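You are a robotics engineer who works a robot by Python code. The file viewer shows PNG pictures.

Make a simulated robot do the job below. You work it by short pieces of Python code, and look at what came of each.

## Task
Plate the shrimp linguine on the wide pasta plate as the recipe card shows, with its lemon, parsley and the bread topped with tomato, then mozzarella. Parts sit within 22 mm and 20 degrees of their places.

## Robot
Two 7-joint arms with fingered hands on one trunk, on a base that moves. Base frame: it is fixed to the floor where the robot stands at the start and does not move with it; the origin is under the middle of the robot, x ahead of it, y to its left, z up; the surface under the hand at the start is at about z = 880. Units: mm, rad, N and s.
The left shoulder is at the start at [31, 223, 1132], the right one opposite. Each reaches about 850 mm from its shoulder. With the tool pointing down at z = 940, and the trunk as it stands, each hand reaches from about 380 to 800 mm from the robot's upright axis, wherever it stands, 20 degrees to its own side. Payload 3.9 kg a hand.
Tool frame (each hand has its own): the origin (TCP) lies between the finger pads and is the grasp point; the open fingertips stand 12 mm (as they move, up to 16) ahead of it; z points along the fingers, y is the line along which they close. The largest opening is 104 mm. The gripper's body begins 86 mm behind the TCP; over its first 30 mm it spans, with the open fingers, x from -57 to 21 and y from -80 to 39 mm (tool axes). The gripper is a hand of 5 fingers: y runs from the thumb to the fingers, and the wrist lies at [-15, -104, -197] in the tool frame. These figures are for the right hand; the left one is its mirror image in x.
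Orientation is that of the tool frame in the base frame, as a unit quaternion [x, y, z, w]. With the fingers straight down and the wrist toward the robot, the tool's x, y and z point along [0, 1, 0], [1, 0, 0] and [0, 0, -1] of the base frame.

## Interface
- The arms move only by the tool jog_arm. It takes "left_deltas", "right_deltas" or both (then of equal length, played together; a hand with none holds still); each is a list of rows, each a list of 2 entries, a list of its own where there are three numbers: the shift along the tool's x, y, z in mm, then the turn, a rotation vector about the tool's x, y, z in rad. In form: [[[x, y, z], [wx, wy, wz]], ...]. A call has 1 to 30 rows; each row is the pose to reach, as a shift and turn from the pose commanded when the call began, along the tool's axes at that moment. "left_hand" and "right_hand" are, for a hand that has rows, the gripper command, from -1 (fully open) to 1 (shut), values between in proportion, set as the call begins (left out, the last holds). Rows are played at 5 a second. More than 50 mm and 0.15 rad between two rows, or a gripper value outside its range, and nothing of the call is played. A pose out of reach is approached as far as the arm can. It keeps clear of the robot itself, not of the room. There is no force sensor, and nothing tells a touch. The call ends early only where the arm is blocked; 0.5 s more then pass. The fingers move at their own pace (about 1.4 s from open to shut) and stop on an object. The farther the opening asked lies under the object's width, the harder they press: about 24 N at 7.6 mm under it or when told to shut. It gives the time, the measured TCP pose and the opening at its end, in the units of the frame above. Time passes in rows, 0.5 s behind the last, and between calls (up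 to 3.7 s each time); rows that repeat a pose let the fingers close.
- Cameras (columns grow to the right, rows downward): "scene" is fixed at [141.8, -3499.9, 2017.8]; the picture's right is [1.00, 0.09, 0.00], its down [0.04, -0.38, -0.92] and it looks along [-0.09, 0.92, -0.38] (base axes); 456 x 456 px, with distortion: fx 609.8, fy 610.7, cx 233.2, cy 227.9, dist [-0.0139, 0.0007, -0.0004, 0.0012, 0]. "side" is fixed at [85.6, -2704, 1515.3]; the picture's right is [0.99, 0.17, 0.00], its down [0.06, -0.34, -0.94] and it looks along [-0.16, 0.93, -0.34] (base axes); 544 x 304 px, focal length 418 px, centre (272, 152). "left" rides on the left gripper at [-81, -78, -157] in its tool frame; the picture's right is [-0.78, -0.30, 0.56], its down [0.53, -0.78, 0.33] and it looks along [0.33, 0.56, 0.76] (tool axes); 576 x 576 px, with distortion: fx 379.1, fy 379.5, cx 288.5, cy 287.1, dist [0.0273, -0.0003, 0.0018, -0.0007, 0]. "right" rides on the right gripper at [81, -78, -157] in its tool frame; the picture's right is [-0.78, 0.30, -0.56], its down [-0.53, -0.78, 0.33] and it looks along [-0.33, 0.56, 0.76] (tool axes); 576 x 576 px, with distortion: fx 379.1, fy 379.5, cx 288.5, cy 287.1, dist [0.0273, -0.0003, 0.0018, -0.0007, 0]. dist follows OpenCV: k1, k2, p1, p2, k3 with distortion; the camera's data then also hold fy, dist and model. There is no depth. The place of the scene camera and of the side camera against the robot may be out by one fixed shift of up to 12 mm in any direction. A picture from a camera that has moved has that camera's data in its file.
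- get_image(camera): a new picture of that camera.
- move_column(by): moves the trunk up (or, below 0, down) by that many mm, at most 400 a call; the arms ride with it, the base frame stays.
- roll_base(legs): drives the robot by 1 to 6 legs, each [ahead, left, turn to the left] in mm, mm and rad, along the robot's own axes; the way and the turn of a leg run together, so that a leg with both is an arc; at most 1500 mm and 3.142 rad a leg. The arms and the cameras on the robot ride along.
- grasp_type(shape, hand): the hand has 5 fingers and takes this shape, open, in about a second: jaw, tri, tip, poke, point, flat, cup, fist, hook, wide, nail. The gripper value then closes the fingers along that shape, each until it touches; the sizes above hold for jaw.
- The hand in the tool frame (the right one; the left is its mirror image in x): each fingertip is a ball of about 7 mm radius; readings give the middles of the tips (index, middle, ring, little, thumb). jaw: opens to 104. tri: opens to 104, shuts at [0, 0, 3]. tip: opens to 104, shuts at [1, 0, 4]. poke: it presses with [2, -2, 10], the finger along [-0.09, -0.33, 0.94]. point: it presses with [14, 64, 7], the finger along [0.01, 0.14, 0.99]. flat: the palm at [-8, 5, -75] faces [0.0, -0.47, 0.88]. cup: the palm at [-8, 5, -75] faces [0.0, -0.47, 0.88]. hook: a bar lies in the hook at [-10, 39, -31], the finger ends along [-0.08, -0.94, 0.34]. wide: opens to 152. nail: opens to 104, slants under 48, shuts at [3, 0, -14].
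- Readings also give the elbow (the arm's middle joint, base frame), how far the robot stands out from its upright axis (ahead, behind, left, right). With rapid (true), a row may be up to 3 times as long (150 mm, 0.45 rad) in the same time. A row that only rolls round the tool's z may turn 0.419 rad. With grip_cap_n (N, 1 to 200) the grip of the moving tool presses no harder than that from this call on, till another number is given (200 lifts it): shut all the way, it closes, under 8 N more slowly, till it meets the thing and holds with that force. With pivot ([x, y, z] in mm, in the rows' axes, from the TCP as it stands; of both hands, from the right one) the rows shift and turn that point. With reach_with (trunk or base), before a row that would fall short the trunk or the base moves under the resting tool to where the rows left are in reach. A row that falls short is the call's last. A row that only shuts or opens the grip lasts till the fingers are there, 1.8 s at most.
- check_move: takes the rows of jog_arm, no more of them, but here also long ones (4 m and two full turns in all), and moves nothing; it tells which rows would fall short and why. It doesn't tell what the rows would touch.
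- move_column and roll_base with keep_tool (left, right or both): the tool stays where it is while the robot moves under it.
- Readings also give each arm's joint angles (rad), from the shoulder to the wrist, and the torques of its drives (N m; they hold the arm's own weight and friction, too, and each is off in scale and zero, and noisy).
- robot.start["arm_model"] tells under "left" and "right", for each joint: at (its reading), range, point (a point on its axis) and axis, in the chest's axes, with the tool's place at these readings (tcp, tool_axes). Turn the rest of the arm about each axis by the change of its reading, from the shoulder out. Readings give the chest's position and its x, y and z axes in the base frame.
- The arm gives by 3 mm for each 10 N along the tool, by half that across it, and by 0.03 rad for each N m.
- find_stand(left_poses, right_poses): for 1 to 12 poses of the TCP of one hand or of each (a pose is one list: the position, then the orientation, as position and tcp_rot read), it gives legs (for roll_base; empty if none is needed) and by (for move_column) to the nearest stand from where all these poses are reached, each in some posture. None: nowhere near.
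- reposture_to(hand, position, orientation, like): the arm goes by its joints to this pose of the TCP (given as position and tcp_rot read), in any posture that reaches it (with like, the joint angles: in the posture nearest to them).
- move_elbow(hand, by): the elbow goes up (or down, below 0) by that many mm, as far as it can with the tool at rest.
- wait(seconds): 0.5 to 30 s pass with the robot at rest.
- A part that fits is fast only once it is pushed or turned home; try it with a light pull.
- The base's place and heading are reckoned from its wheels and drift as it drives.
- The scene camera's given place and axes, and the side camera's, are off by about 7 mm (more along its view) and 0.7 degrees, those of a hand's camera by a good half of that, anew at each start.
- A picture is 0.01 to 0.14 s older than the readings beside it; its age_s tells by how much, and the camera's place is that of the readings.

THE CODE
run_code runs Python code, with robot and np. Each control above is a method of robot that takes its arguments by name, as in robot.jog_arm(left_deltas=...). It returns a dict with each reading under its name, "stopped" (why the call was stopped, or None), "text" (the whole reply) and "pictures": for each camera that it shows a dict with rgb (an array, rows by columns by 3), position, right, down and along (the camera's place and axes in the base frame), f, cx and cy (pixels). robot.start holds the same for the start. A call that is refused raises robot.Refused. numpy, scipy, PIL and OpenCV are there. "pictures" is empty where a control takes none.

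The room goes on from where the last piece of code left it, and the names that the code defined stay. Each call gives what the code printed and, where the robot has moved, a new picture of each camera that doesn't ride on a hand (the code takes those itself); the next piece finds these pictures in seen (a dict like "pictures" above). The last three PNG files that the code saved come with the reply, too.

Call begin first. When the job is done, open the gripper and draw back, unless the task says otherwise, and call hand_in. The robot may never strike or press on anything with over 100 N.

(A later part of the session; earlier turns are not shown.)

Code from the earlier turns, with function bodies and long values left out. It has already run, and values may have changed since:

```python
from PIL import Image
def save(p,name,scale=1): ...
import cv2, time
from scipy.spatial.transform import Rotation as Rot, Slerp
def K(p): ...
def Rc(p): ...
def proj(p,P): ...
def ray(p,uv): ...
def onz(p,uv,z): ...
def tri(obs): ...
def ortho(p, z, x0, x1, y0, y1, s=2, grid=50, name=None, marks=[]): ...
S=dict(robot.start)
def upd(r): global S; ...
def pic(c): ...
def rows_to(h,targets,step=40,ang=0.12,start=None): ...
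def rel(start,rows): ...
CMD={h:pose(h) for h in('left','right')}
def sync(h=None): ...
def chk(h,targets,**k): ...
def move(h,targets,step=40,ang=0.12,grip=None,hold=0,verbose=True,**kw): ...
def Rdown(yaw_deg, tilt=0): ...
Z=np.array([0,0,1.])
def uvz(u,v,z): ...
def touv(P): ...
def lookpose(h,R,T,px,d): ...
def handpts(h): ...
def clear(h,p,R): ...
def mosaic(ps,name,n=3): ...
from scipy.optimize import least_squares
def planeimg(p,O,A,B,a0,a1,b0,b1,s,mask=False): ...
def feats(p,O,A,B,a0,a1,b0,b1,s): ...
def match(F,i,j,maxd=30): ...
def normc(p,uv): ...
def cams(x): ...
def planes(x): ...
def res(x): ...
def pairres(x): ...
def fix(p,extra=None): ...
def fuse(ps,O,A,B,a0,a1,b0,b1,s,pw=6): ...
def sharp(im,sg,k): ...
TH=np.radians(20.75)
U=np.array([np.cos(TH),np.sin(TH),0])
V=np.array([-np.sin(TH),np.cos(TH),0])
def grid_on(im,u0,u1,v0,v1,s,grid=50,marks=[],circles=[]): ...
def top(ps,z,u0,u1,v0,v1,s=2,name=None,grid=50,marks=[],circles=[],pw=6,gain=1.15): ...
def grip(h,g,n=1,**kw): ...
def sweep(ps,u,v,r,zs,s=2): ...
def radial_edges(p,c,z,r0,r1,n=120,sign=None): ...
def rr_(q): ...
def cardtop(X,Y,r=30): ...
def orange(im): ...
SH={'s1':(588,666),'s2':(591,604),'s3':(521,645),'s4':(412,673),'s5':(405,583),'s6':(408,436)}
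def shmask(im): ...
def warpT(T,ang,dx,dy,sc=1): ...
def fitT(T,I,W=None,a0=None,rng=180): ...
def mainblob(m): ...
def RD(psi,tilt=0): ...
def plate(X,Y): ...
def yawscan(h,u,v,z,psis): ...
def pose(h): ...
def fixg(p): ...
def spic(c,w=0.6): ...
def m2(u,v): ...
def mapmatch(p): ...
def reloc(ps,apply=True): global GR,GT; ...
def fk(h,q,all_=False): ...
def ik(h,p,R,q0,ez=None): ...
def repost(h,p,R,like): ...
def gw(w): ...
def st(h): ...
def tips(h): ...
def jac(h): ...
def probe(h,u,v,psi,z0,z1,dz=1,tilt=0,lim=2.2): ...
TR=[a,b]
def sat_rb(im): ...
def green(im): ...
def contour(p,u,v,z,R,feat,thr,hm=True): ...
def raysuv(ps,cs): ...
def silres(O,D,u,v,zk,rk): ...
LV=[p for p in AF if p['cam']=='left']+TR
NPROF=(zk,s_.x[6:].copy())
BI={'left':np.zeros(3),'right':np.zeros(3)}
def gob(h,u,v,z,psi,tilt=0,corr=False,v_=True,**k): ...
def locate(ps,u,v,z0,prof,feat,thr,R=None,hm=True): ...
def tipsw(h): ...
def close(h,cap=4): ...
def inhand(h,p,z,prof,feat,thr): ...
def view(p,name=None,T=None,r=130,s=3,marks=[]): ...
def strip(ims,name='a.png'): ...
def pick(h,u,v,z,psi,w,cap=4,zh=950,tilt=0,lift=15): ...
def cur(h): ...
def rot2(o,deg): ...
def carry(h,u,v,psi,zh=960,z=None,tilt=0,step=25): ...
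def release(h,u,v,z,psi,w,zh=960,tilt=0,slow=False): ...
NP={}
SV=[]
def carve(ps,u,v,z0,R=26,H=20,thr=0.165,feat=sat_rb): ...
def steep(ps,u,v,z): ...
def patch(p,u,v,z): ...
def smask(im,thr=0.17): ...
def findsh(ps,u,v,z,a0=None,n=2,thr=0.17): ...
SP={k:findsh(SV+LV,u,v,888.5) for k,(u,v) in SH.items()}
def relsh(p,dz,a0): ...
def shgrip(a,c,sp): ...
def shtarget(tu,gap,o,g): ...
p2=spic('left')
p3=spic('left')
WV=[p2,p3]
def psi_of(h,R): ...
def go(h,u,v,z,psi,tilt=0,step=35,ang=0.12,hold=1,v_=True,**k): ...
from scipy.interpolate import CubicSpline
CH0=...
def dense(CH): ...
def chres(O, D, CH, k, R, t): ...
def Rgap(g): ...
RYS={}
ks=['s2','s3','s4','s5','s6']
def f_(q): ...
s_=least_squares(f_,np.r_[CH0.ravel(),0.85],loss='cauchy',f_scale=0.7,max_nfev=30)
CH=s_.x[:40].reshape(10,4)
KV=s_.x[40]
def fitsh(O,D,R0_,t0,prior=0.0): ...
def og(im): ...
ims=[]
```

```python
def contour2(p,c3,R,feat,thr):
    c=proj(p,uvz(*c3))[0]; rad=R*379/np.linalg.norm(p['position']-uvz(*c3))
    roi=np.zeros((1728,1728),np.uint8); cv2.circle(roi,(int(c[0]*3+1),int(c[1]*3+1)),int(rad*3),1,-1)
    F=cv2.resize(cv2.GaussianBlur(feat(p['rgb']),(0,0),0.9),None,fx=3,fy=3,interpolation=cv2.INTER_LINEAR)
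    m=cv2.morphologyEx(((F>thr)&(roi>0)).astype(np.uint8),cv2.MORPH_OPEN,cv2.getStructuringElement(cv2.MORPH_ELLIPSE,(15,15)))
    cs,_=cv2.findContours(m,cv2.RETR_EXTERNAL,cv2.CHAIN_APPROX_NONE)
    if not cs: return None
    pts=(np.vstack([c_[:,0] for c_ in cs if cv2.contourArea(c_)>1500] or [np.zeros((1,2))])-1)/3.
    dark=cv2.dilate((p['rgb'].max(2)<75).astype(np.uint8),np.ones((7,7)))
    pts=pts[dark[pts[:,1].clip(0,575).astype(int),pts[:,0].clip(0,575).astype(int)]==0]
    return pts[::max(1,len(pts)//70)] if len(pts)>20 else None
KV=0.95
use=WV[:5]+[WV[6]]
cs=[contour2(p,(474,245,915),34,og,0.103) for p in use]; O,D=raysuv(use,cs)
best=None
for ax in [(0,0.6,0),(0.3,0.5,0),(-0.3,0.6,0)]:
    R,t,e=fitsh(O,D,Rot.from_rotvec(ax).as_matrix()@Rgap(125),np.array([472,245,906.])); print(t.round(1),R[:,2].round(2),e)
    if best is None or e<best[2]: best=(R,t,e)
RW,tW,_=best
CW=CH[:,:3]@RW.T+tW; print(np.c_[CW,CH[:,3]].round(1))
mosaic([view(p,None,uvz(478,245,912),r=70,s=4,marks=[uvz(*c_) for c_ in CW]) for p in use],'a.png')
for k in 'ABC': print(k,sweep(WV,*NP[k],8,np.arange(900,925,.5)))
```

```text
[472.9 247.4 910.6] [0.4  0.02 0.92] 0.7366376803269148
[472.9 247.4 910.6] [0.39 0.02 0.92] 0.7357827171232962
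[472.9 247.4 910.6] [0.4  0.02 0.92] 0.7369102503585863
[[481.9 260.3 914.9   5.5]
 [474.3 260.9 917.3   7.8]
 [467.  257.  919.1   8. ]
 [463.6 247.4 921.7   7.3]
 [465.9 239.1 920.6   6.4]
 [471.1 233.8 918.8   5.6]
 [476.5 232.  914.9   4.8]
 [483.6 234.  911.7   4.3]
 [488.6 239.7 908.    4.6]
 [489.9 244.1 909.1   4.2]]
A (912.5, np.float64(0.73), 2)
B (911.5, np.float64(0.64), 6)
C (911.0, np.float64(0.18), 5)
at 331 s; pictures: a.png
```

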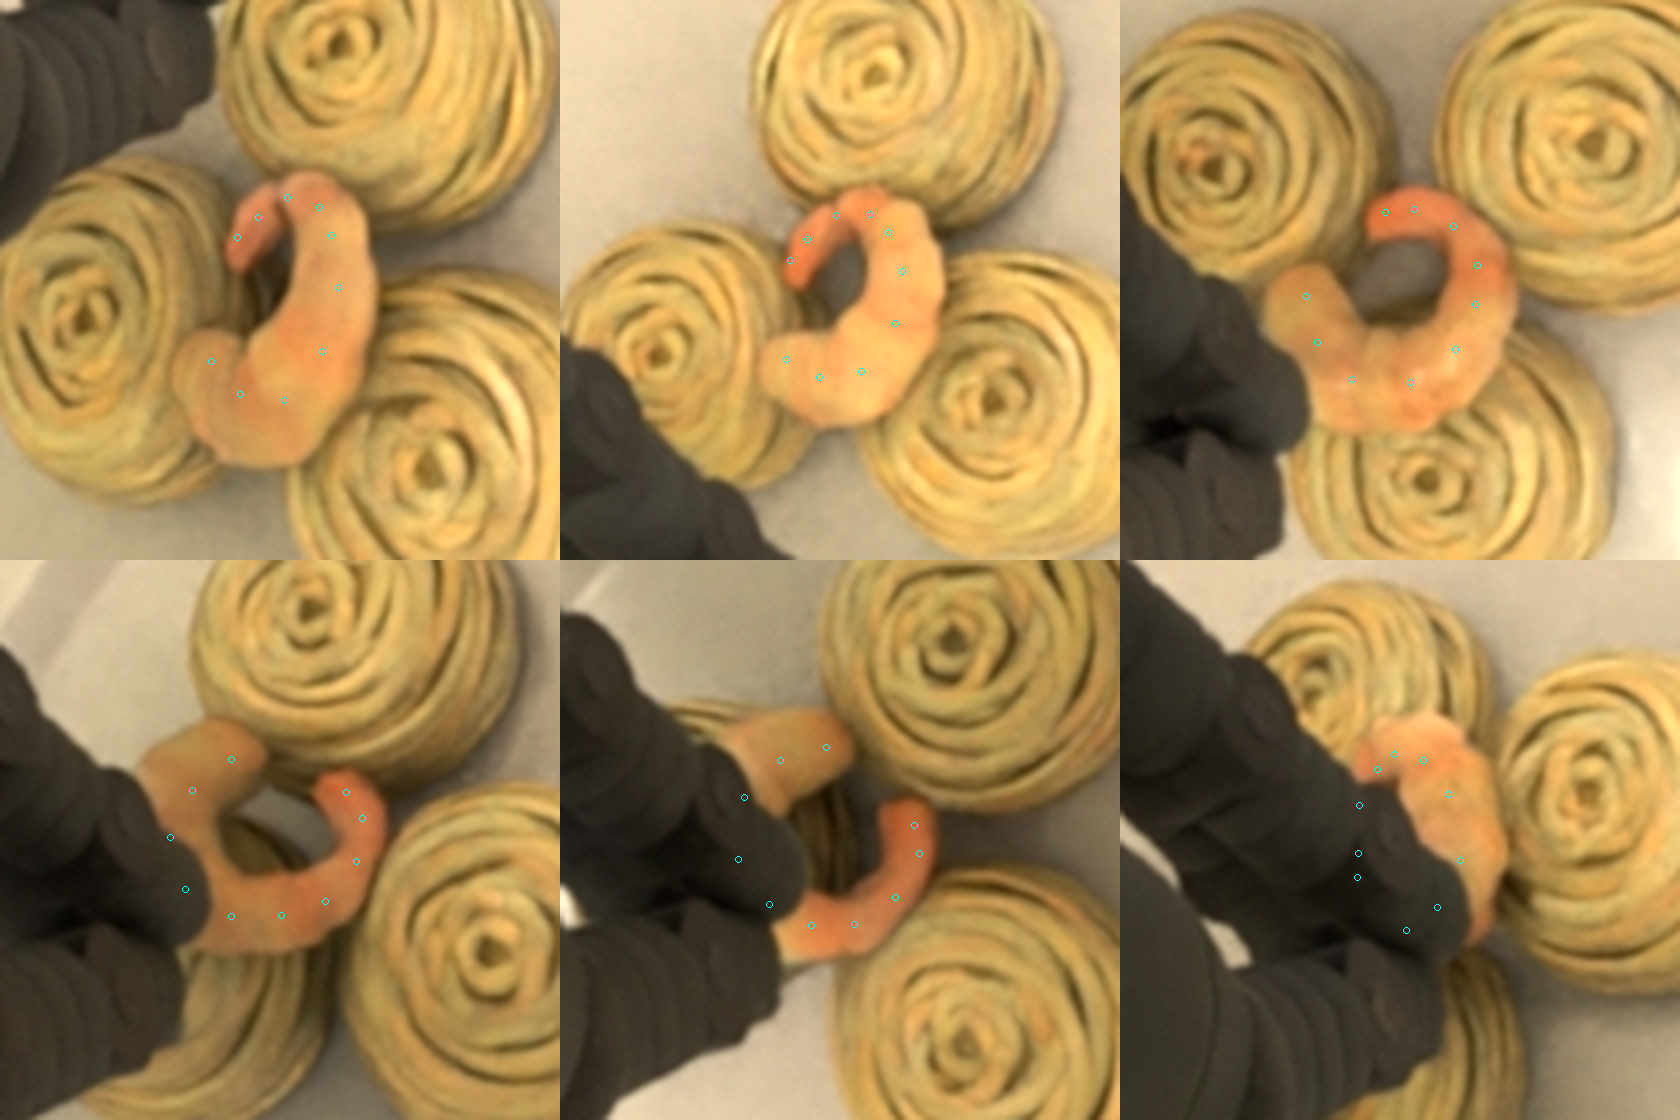

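```python
gob('left',490,480,975,-20)
upd(robot.grasp_type(shape='nail',hand='left'))
gob('left',490,480,930,-20,grip=gw(52),grip_cap_n=5,hold=6)
print(S['left_fingertips'])
probe('left',490,480,-20,886,868,lim=1.8)
a=spic('left',0); view(a,'a.png',marks=list(tipsw('left')))
for w in (48,42,36):
    grip('left',gw(w),2); st('left'); print(S['left_fingertips'][0],S['left_fingertips'][4],tips('left')[[0,4],2])
go('left',490,480,930,-20,step=10)
```

```text
left [489.1 479.4 972.4] psi -19.6 tilt [ 0.003 -0.005] w 0.0 t 336.0
left [489.5 478.1 926.7] psi -19.6 tilt [ 0.003 -0.005] w 51.5 t 338.8
[[-1.2, 33.6, -11.2], [9.3, -3.9, -47.1], [25.6, -6.9, -56.1], [36.6, -9.2, -62.5], [-0.4, -33.9, -11.8]]
left [488.9 477.8 882.5] psi -19.6 tilt [-0.    -0.004] w 51.2 t 340.7
885.0 meas [489.4 478.7 882.8] e -2.2 Fz -0.0 tipz [894.1 929.9 894.6]
884.0 meas [489.2 479.  881.2] e -2.8 Fz -2.1 tipz [892.5 928.3 893. ]
883.0 meas [488.7 479.1 882.2] e -0.8 Fz -2.1 tipz [893.5 929.3 894. ]
882.0 meas [488.7 478.6 881.9] e -0.1 Fz -1.0 tipz [892.5 929.  893.7]
left [488.8 478.7 881.6] psi -19.6 tilt [-0.    -0.004] w 48.0 t 344.7
[-1.1, 31.6, -14.7] [-1.1, -32.1, -14.9] [896.34752142 896.46087572]
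left [488.8 478.6 881.7] psi -19.6 tilt [-0.    -0.004] w 42.0 t 345.9
[-1.1, 28.0, -14.2] [-1.8, -28.1, -15.2] [895.94262976 896.86929585]
left [488.8 478.7 881.7] psi -19.6 tilt [-0.    -0.004] w 36.3 t 347.1
[-1.4, 24.7, -13.9] [-1.0, -25.7, -15.0] [895.63942232 896.66915384]
left [487.4 478.5 929.4] psi -19.8 tilt [-0.    -0.004] w 36.3 t 348.5
at 349 s; pictures: scene, side, a.png
```

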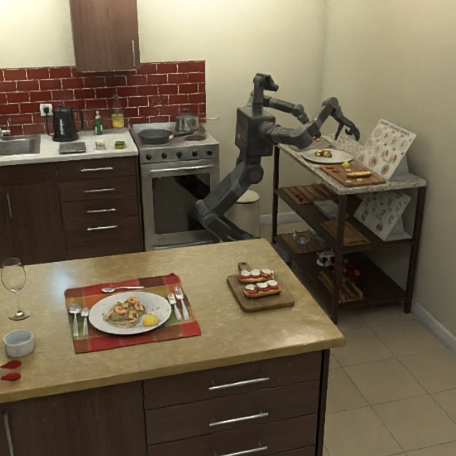

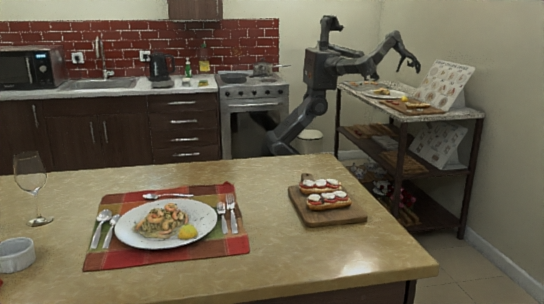

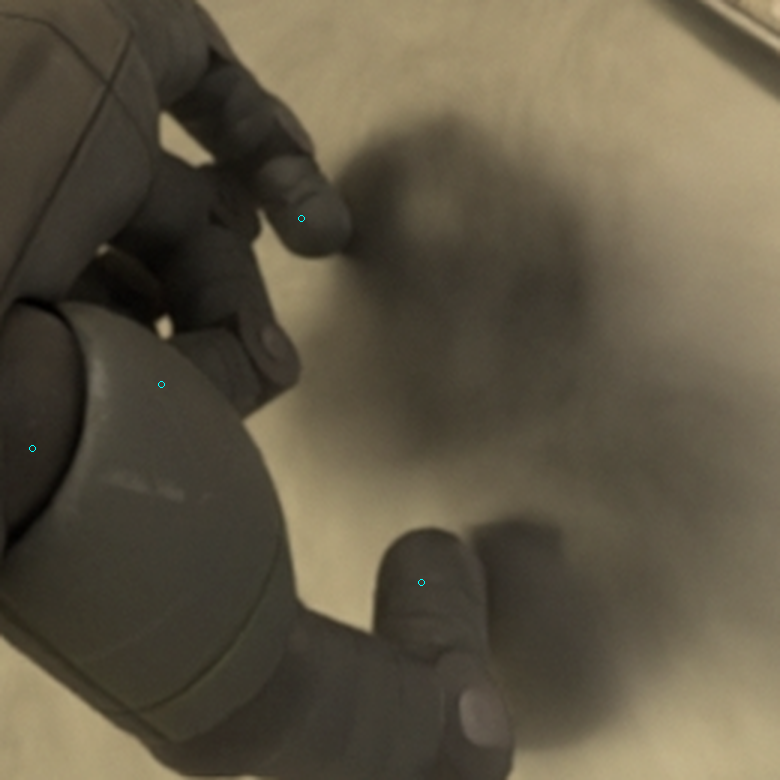

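```python
go('left',490,480,900,-20,grip=gw(46),hold=3)
probe('left',490,480,-20,886,872,lim=4.5)
a=spic('left',0); view(a,'a.png',marks=list(tipsw('left')))
go('left',490,480,930,-20,step=10)
```

```text
left [488.2 478.  898. ] psi -19.8 tilt [-0.    -0.004] w 44.0 t 351.5
left [489.1 479.  883.9] psi -19.6 tilt [-0.    -0.004] w 44.0 t 352.6
885.0 meas [488.9 478.7 883.8] e -1.2 Fz -0.0 tipz [897.8 930.5 897.5]
884.0 meas [488.5 477.6 882.8] e -1.2 Fz 0.2 tipz [896.8 929.5 896.5]
883.0 meas [489.6 478.6 880.2] e -2.8 Fz 1.4 tipz [894.2 926.9 893.9]
882.0 meas [488.5 478.1 881.1] e -0.9 Fz -1.1 tipz [895.1 927.8 894.8]
881.0 meas [488.6 478.3 879.7] e -1.3 Fz 0.1 tipz [893.7 926.4 893.4]
880.0 meas [490.2 477.2 877.4] e -2.6 Fz -0.3 tipz [891.4 924.1 891.1]
879.0 meas [489.6 477.1 877. ] e -2.0 Fz -0.6 tipz [891.  923.7 892.2]
878.0 meas [489.9 477.4 877. ] e -1.0 Fz 1.9 tipz [891.  923.7 891.6]
877.0 meas [489.  477.6 878.3] e 1.3 Fz 2.2 tipz [892.3 925.  892.9]
876.0 meas [489.1 477.6 878.2] e 2.2 Fz 6.1 tipz [892.2 924.9 892.8]
875.0 meas [489.2 477.6 878.2] e 3.2 Fz 8.2 tipz [892.2 924.9 892.8]
874.0 meas [489.4 477.4 878.2] e 4.2 Fz 8.8 tipz [892.4 924.9 892.6]
left [489.3 478.2 928.8] psi -19.6 tilt [-0.    -0.004] w 46.1 t 363.6
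at 364 s; pictures: scene, side, a.png
```

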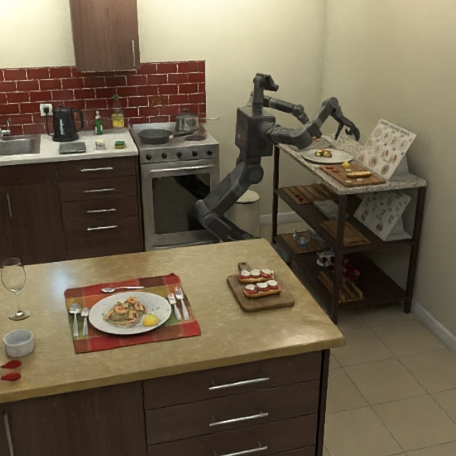

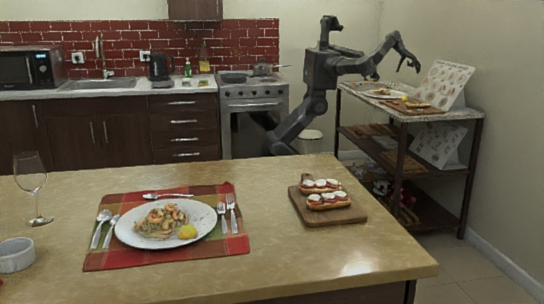

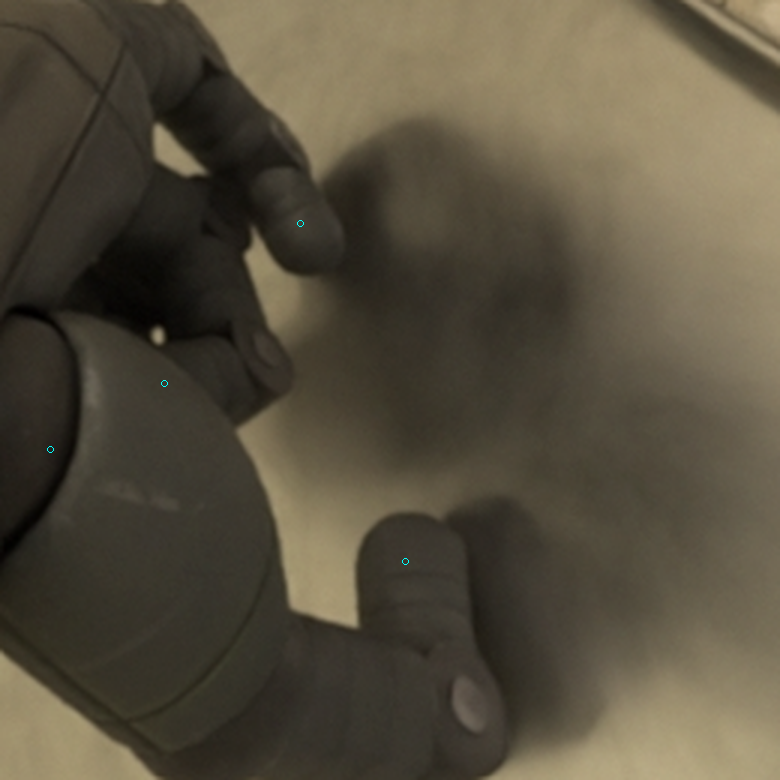

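```python
def fine(h,u,v,z,psi,tilt=0,n=3,tol=0.9):
    t=np.array([u,v,z],float)
    for i in range(n):
        upd(robot.wait(seconds=0.5)); e=touv(pose(h)[0])-t
        if np.abs(e).max()<tol: break
        BI[h]=np.clip(BI[h]+0.7*e,-5,5); go(h,*(t-BI[h]),psi,tilt,v_=False,hold=2)
def npick(h,u,v,zt,psi,w,cap=4,w2=None,zh=940,lift=4,pre=0.5):
    gob(h,u,v,zh,psi,grip=gw(w),v_=False,hold=3)
    gob(h,u,v,zt+22,psi,step=10,v_=False); fine(h,u,v,zt+22,psi)
    z1=zt+(4.5 if w>48 else 2)
    gob(h,u,v,z1,psi,step=3,hold=2); fine(h,u,v,z1,psi,n=1)
    a=spic(h,0)
    gob(h,u,v,zt-pre,psi,step=1.5,hold=2,**({'grip':gw(w2)} if w2 else {}))
    close(h,cap); st(h); b=spic(h,0)
    gob(h,u,v,zt+lift,psi,step=2); c=spic(h)
    strip([view(x_,s=2.2) for x_ in(a,b,c)]); return a,b,c
def watch(h,n=4,dt=4):
    ps=[]
    for i in range(n):
        upd(robot.wait(seconds=dt)); ps.append(spic(h,0)); print(S['time'],S[h+'_grip_width'],S[h+'_fingertips'][0],S[h+'_fingertips'][4])
    return ps
def crop(p,x0=200,y0=250,w=220,s=2.4):
    if p['cam']=='right': x0=576-x0-w
    return np.array(Image.fromarray(cv2.convertScaleAbs(p['rgb'][y0:y0+w,x0:x0+w],alpha=1.3)).resize((int(w*s),int(w*s)),Image.LANCZOS))
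u,v,g=SP['s5']; dl=75
a,b,c=npick('left',u,v,877.7,g+dl-90,52,cap=4,w2=47,lift=5)
ws=watch('left',3,5)
mosaic([crop(p) for p in [a,b,c]+ws],'a.png')
```

```text
left [403.2 584.  882. ] psi -62.7 tilt [ 0.002 -0.006] w 52.4 t 374.8
left [404.4 583.1 878.9] psi -62.7 tilt [ 0.    -0.004] w 47.3 t 378.0
w 37.1 379.2
w 36.9 379.6
[[-2.3, 24.8, -13.7], [9.2, -2.9, -55.0], [25.9, -6.8, -62.9], [36.2, -7.7, -66.6], [-0.6, -27.3, -14.6]]
left [403.5 583.5 877.3] psi -62.8 tilt [ 0.    -0.006] w 36.9 t 379.6
left [403.4 582.7 882. ] psi -62.8 tilt [ 0.    -0.006] w 36.9 t 380.6
387.0 35.8 [-1.0, 24.1, -13.0] [-1.5, -27.2, -14.9]
392.1 35.9 [-1.0, 24.1, -13.0] [-1.2, -26.6, -14.8]
397.2 35.9 [-1.0, 24.1, -13.0] [-1.2, -26.6, -14.8]
at 397 s; pictures: scene, side, a.png
```

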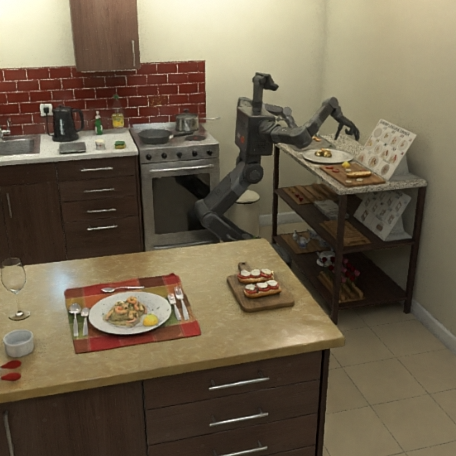

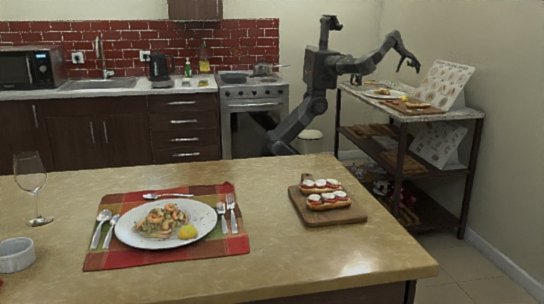

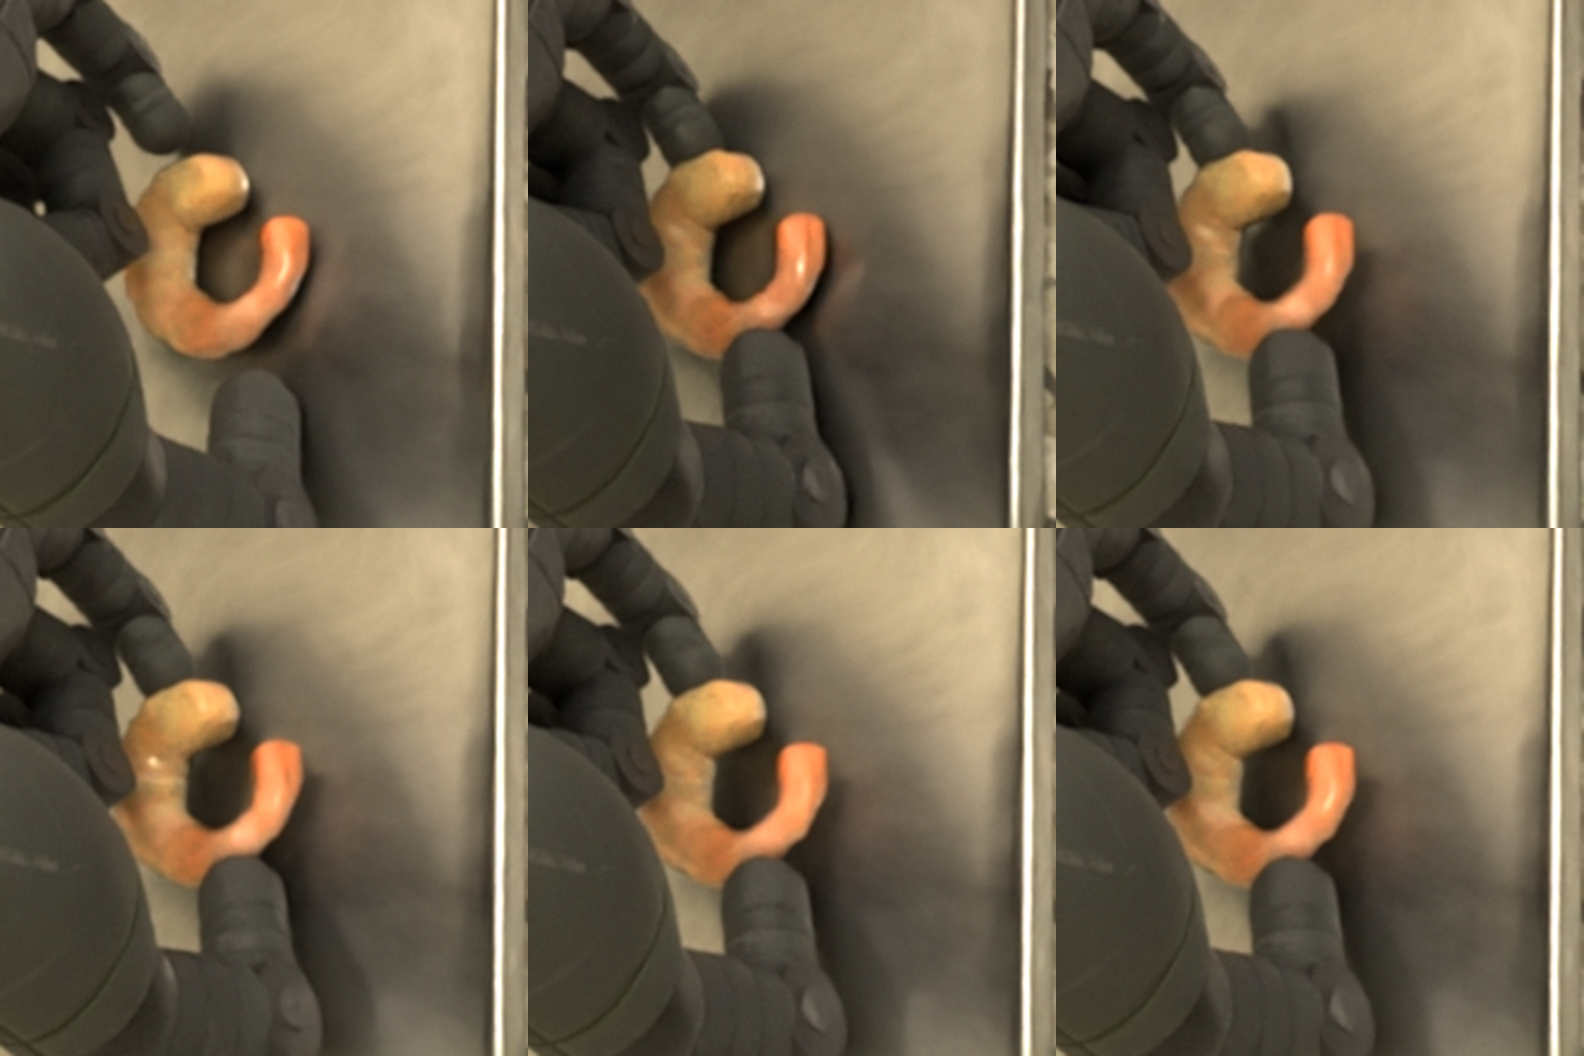

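```python
ps_=[]
for (uu,vv,pp) in [(420,480,-62),(550,470,-45),(470,500,-45)]:
    gob('left',uu,vv,884,pp,step=25,ang=0.09); ps_.append(spic('left'))
gob('left',470,500,878.5,-45,step=1.5,hold=2); ps_.append(spic('left',0))
grip('left',gw(47),2); st('left'); ps_.append(spic('left',0))
gob('left',470,500,882,-45,step=1.5,hold=2,grip=gw(52)); 
gob('left',470,500,900,-45,step=4,hold=0);gob('left',470,500,960,-45,step=12)
p=spic('left')
mosaic([crop(x_) for x_ in ps_]+[view(p,None,uvz(470,500,888),r=110,s=2.4)],'a.png')
SH['s5']=(470,500); SP['s5']=findsh([p],470,500,888.5) if steep([p],470,500,888.5) else None
```

```text
left [420.5 479.9 883.3] psi -62.1 tilt [ 0.002 -0.004] w 36.3 t 400.9
left [551.2 470.3 883.3] psi -44.9 tilt [-0.007 -0.008] w 35.9 t 403.8
left [472.  500.1 886.1] psi -44.9 tilt [-0.001 -0.004] w 35.9 t 406.1
left [471.5 499.  879.3] psi -44.9 tilt [-0.001 -0.004] w 35.9 t 408.1
left [471.5 498.9 879.4] psi -44.9 tilt [-0.001 -0.004] w 46.5 t 410.0
left [470.1 498.4 883. ] psi -44.9 tilt [-0.001 -0.004] w 52.5 t 411.3
left [470.6 499.6 900.5] psi -44.9 tilt [-0.001 -0.004] w 52.5 t 412.7
left [470.7 499.  959.7] psi -44.8 tilt [-0.001 -0.006] w 52.5 t 414.1
[[470.19, 499.25, -28.14, 0.96, 26.24]]
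at 415 s; pictures: scene, side, a.png
```

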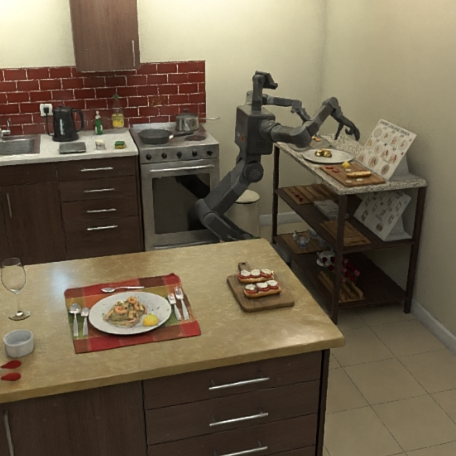

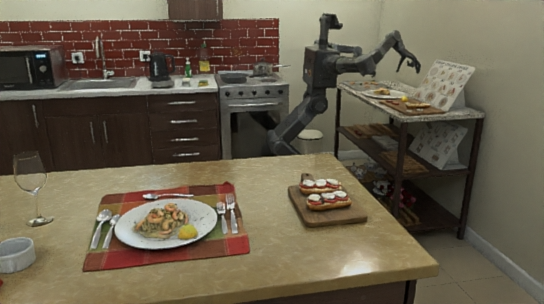

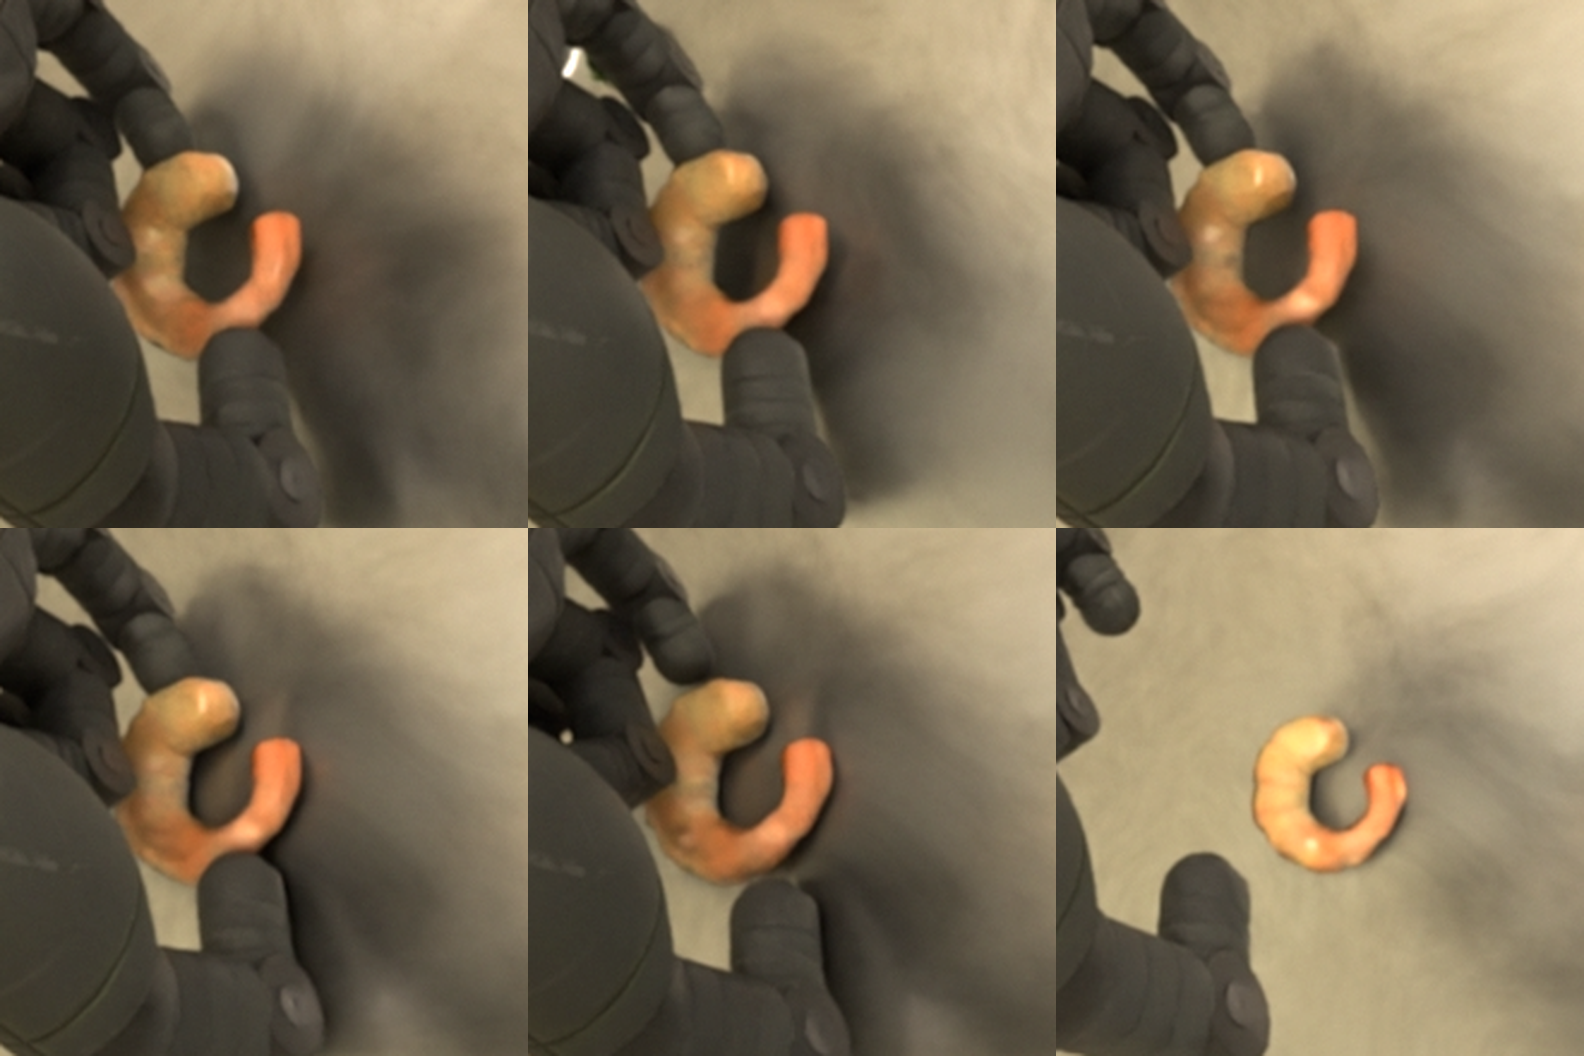

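```python
strip([top(p,911.5,410,550,170,310,4,marks=list(NP.values())+list(CW[:,:2])) for p in (WV[1],WV[2],WV[4])],'a.png')
M_=np.stack([U,V,Z],1)
def fingers(w):
    dz=0 if w<=48 else (w-48)*0.75
    out=[]
    for t in np.linspace(0,1,5):
        out.append((0,w/2+3+t*17,-10.3-t*17+dz,5.5+t*2.5)); out.append((0,-(w/2+3.5+t*29),-11-t*17+dz,6.2+t*4.5))
    out.append((0,w/2+7.5,-14+dz,7.5));out.append((0,-w/2-7.5,-14.5+dz,8.5))
    return np.array(out)
def nestdist(P):
    zk,rk=NPROF; zz=np.linspace(zk[0],zk[-1],27); rr=np.interp(zz,zk,rk); zz=zz+3
    d=[]
    for k in 'ABC':
        r=np.hypot(P[:,0]-NP[k][0],P[:,1]-NP[k][1]); d.append(np.hypot(np.maximum(r[:,None]-rr,0),P[:,2:3]-zz).min(1))
    return np.array(d)
def toolfrom(Rs,ts,dl,off=(0,0,-5)):
    a=np.radians(dl); y=np.array([np.cos(a),np.sin(a),0]); z=np.array([0,0,-1.]); Rl=np.stack([np.cross(y,z),y,z],1)
    return ts+Rs@(Rl[:,0]*off[0]+Rl[:,1]*off[1]+np.array([0,0,off[2]])),Rs@Rl
for dl in (40,48,56,64,72,228,236):
  for ox in (0,2.5):
    p,R=toolfrom(RW,tW,dl,((ox if dl<180 else -ox),0,-5)); o=[]
    for w,up in ((52,3),(47,0),(37,0)):
        F=fingers(w); P=p-R[:,2]*up+F[:,:3]@R.T; o.append((nestdist(P)-F[:,3]).min(1).round(1))
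    print(dl,ox,p.round(1),R[:,1].round(2),*o)
```

```text
40 0 [470.9 247.2 906.1] [ 0.45  0.87 -0.21] [-7.3  6.9 11.4] [-6.7  6.6 10. ] [-5.6  6.5  7.4]
40 2.5 [468.9 248.5 906.9] [ 0.45  0.87 -0.21] [-6.4  9.  10.5] [-5.9  8.7  9.1] [-4.8  8.3  6.6]
48 0 [470.9 247.2 906.1] [ 0.33  0.93 -0.17] [-5.6  3.9 12. ] [-5.2  3.8 10.5] [-4.4  4.   7.7]
48 2.5 [468.8 248.2 907. ] [ 0.33  0.93 -0.17] [-4.1  5.7 11. ] [-3.9  5.6  9.5] [-3.   5.7  6.6]
56 0 [470.9 247.2 906.1] [ 0.21  0.97 -0.11] [-2.1  1.8 10.3] [-2.3  1.6  8.8] [-2.   1.7  6.2]
56 2.5 [468.7 247.8 907. ] [ 0.21  0.97 -0.11] [0.2 2.9 9.2] [0.  2.9 7.7] [0.2 3.5 5.2]
64 0 [470.9 247.2 906.1] [ 0.08  1.   -0.06] [2.2 0.2 8.4] [1.7 0.1 7.1] [ 1.2 -0.1  4.9]
64 2.5 [468.7 247.5 907. ] [ 0.08  1.   -0.06] [4.5 1.2 7.4] [4.1 1.1 6.1] [3.6 1.3 4. ]
72 0 [470.9 247.2 906.1] [-0.05  1.   -0.  ] [ 6.2 -1.4  6.7] [ 5.7 -1.4  5.6] [ 4.7 -1.4  3.7]
72 2.5 [468.6 247.1 907. ] [-0.05  1.   -0.  ] [ 8.6 -0.4  5.9] [ 8.1 -0.4  4.8] [ 7.1 -0.4  2.8]
228 0 [470.9 247.2 906.1] [-0.33 -0.93  0.17] [-6.2  4.  12.1] [-5.8  4.  10.6] [-4.9  4.3  7.8]
228 2.5 [468.8 248.2 907. ] [-0.33 -0.93  0.17] [-4.8  5.9 11.1] [-4.5  5.9  9.5] [-3.6  6.3  6.6]
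236 0 [470.9 247.2 906.1] [-0.21 -0.97  0.11] [-2.9  1.8 10.3] [-3.1  1.6  8.9] [-2.8  2.   6.3]
236 2.5 [468.7 247.8 907. ] [-0.21 -0.97  0.11] [-0.6  3.1  9.3] [-0.8  3.1  7.8] [-0.6  3.9  5.3]
at 415 s; pictures: a.png
```

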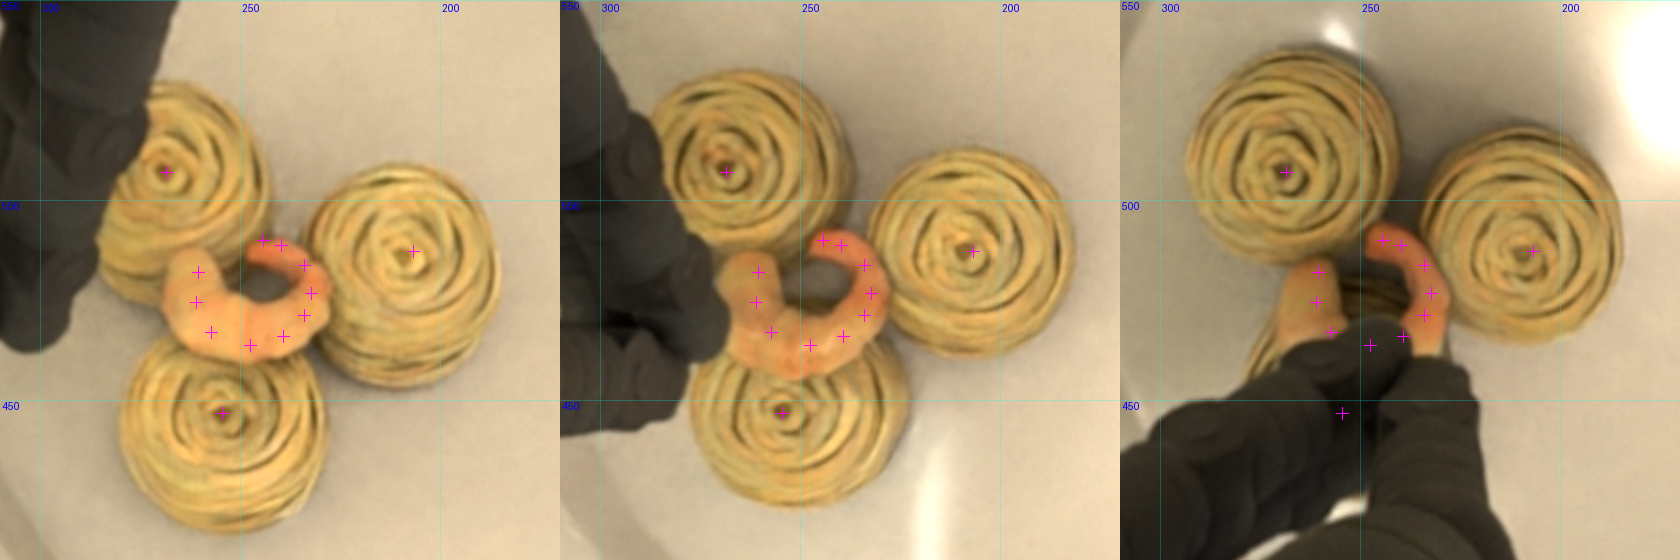

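```python
NP['B']=np.array([486.8,208.3]); NP['A']=np.array([506.8,268.3]); NP['C']=np.array([446.3,253.6])
def gof(h,p,R,step=10,hold=1,**k):
    ok=move(h,[(M_@(np.array(p)-BI[h]),M_@R)],step=step,hold=hold,verbose=False,**k)
    if not ok: raise RuntimeError('move failed')
def finef(h,p,R,n=3,tol=0.9):
    for i in range(n):
        upd(robot.wait(seconds=0.5)); e=touv(pose(h)[0])-p
        if np.abs(e).max()<tol: break
        BI[h]=np.clip(BI[h]+0.7*e,-5,5); gof(h,p,R,hold=2)
    print('err',(touv(pose(h)[0])-p).round(1))
pW,RWt=toolfrom(RW,tW,64,(2.5,0,-5)); zt=RWt[:,2]
print(chk('left',[(uvz(480,250,980),RD(20)),(M_@(pW-50*zt),M_@RWt),(M_@pW,M_@RWt)]))
gob('left',480,300,975,30)
gof('left',pW-60*zt,RWt,step=25)
gof('left',pW-22*zt,RWt,step=8); finef('left',pW-22*zt,RWt)
a=spic('left')
gof('left',pW-4*zt,RWt,step=2.5,hold=2); finef('left',pW-4*zt,RWt,n=1)
b=spic('left',0)
strip([view(p,None,r=110,s=3.6,marks=[uvz(*c_) for c_ in CW]) for p in(a,b)])
```

```text
every row is in reach
left fingertips at the last pose, as now bent (base frame): [[343.0, 432.0, 913.0], [359.0, 401.0, 953.0], [349.0, 396.0, 968.0], [342.0, 393.0, 978.0], [363.0, 369.0, 920.0]]
left [482.4 300.4 975.9] psi 30.1 tilt [-0.003 -0.   ] w 52.5 t 419.8
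err [ 0.2  0.  -1.2]
err [ 0.5 -0.6  0.2]
at 432 s; pictures: scene, side, a.png
```

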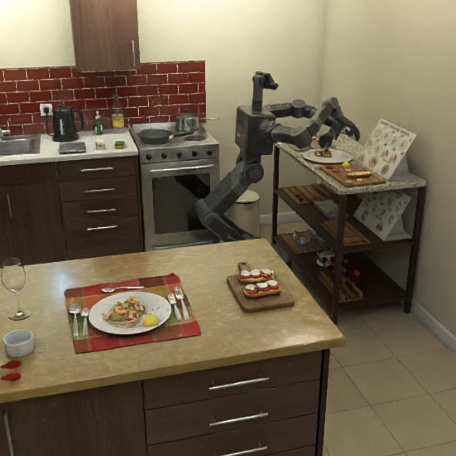

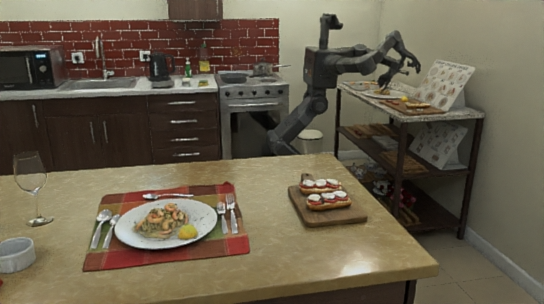

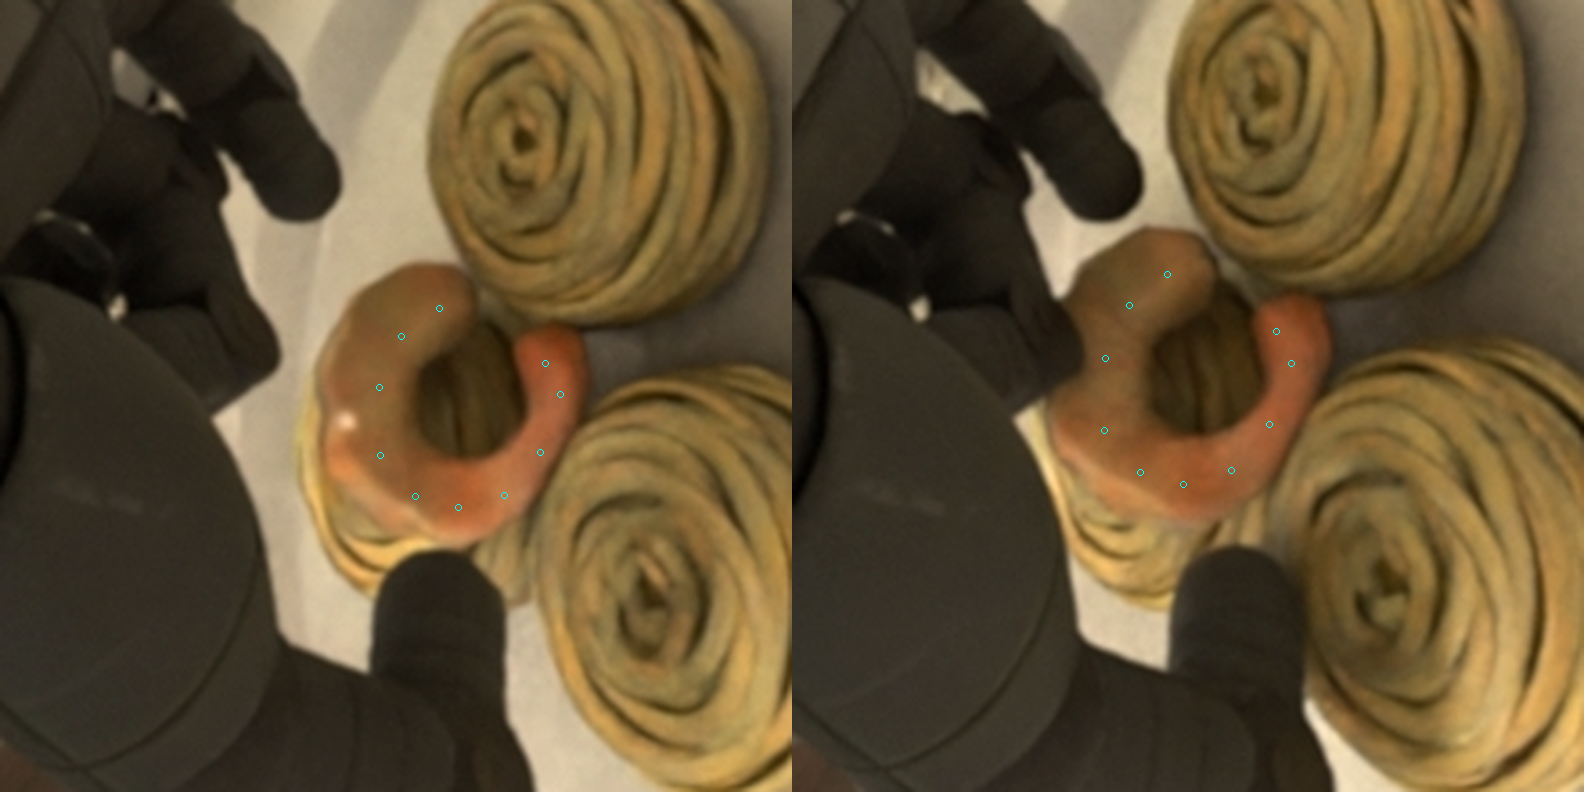

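```python
gof('left',pW+0.3*zt,RWt,step=1.5,hold=2,grip=gw(47))
a=spic('left',0)
close('left',4); b=spic('left',0); print((touv(pose('left')[0])-pW).round(1))
gof('left',pW-5*zt,RWt,step=1.5,hold=2); c=spic('left')
ws=watch('left',3,3)
mosaic([crop(p) for p in [a,b,c]+ws],'a.png')
```

```text
w 36.3 436.8
w 36.1 437.3
[[-2.3, 24.4, -13.7], [8.9, -2.9, -55.4], [24.9, -6.1, -61.9], [36.9, -7.0, -67.2], [-0.6, -25.5, -15.2]]
[-0.9 -0.3  0.4]
442.5 36.1 [-2.3, 24.4, -13.7] [-1.9, -27.2, -15.2]
445.6 36.1 [-2.3, 24.4, -13.7] [-1.9, -27.2, -15.2]
448.7 36.1 [-2.3, 24.4, -13.7] [-1.9, -27.2, -15.2]
at 449 s; pictures: scene, side, a.png
```

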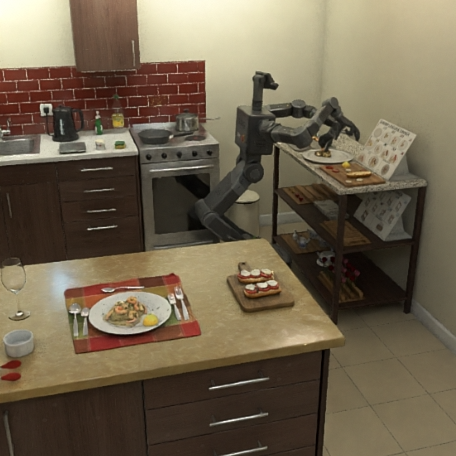

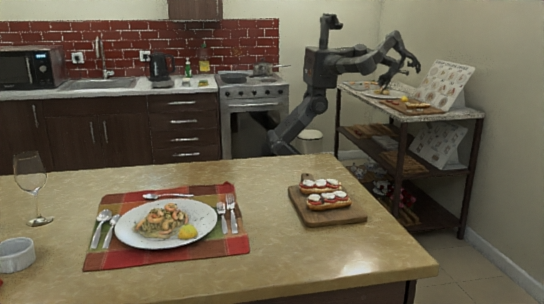

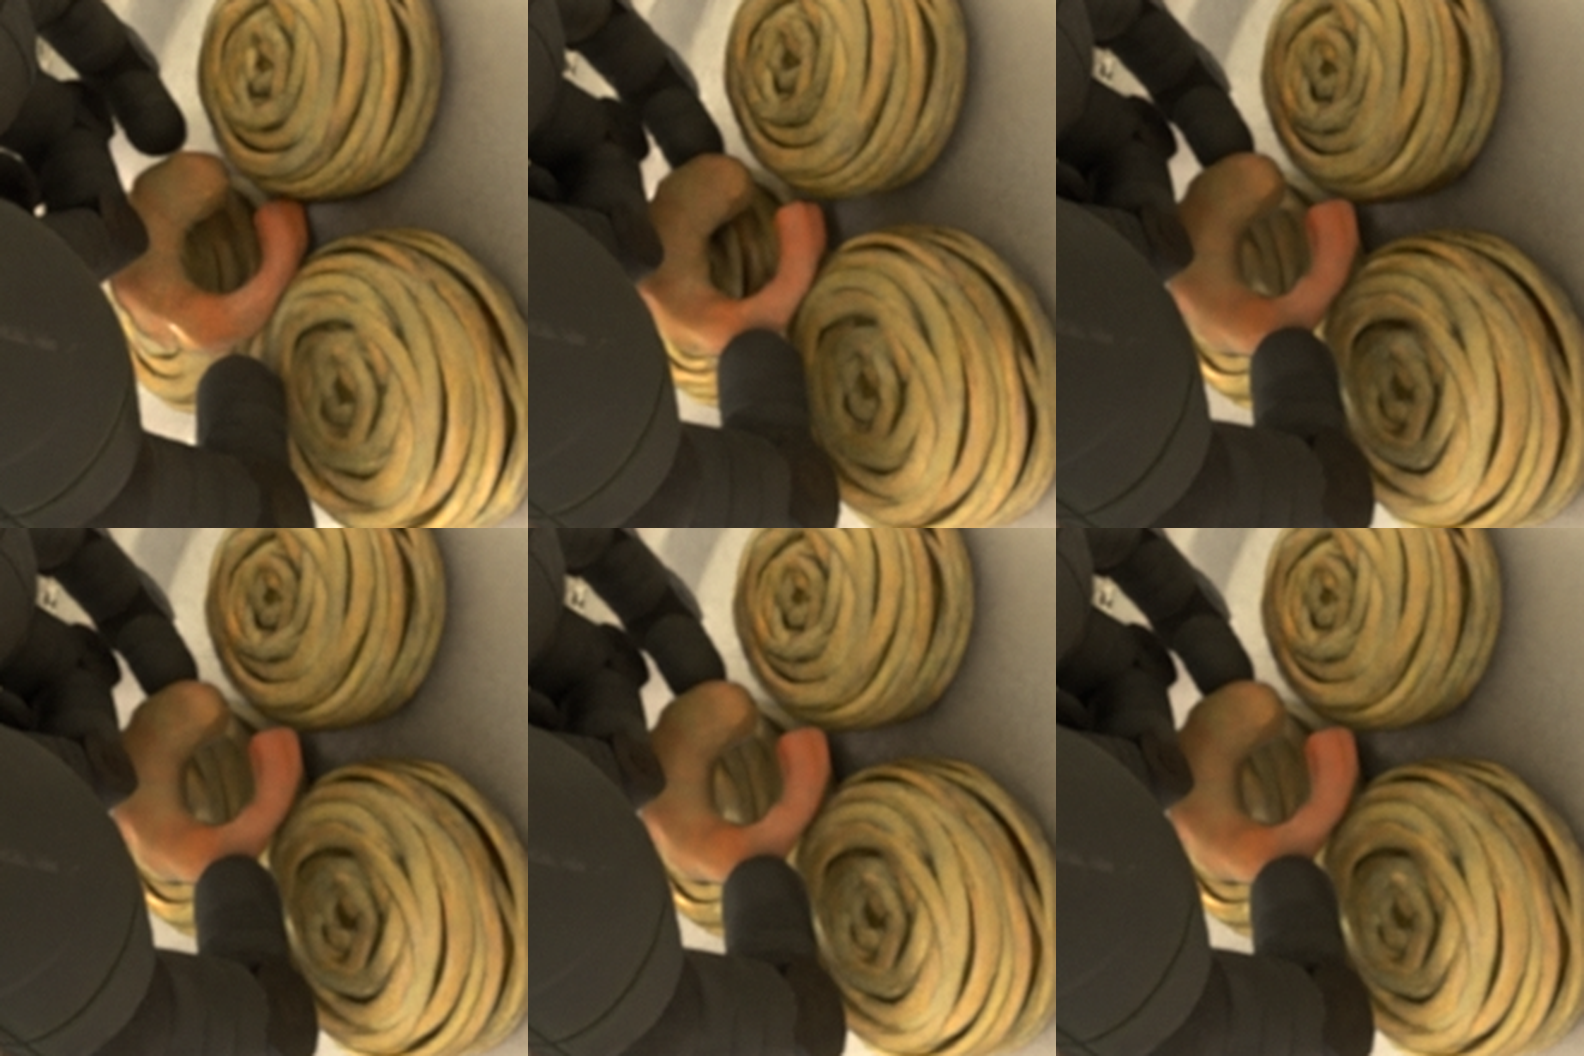

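```python
gof('left',pW-24*zt,RWt,step=4,hold=1)
psi=81; t=NP['B']-rot2((-1,-2.0),psi)
gob('left',*t,928,psi,step=6,ang=0.05); fine('left',*t,928,psi)
a=spic('left',0); print(relsh(a,-11,107).round(1))
assert S['left_grip_width']>30
gob('left',*t,912,psi,step=3); fine('left',*t,912,psi,n=2); b=spic('left',0)
gob('left',*t,908,psi,step=1.3,hold=2); c=spic('left')
mosaic([crop(p) for p in [a,b,c]],'a.png')
```

```text
left [485.2 209.8 928. ] psi 81.0 tilt [-0.003 -0.005] w 36.1 t 454.4
[ 1.  -4.2 29.7  0.5]
left [484.9 209.  911. ] psi 81.1 tilt [-0.004 -0.007] w 36.1 t 456.8
left [485.8 208.7 908.2] psi 81.1 tilt [-0.004 -0.007] w 36.1 t 460.0
at 461 s; pictures: scene, side, a.png
```

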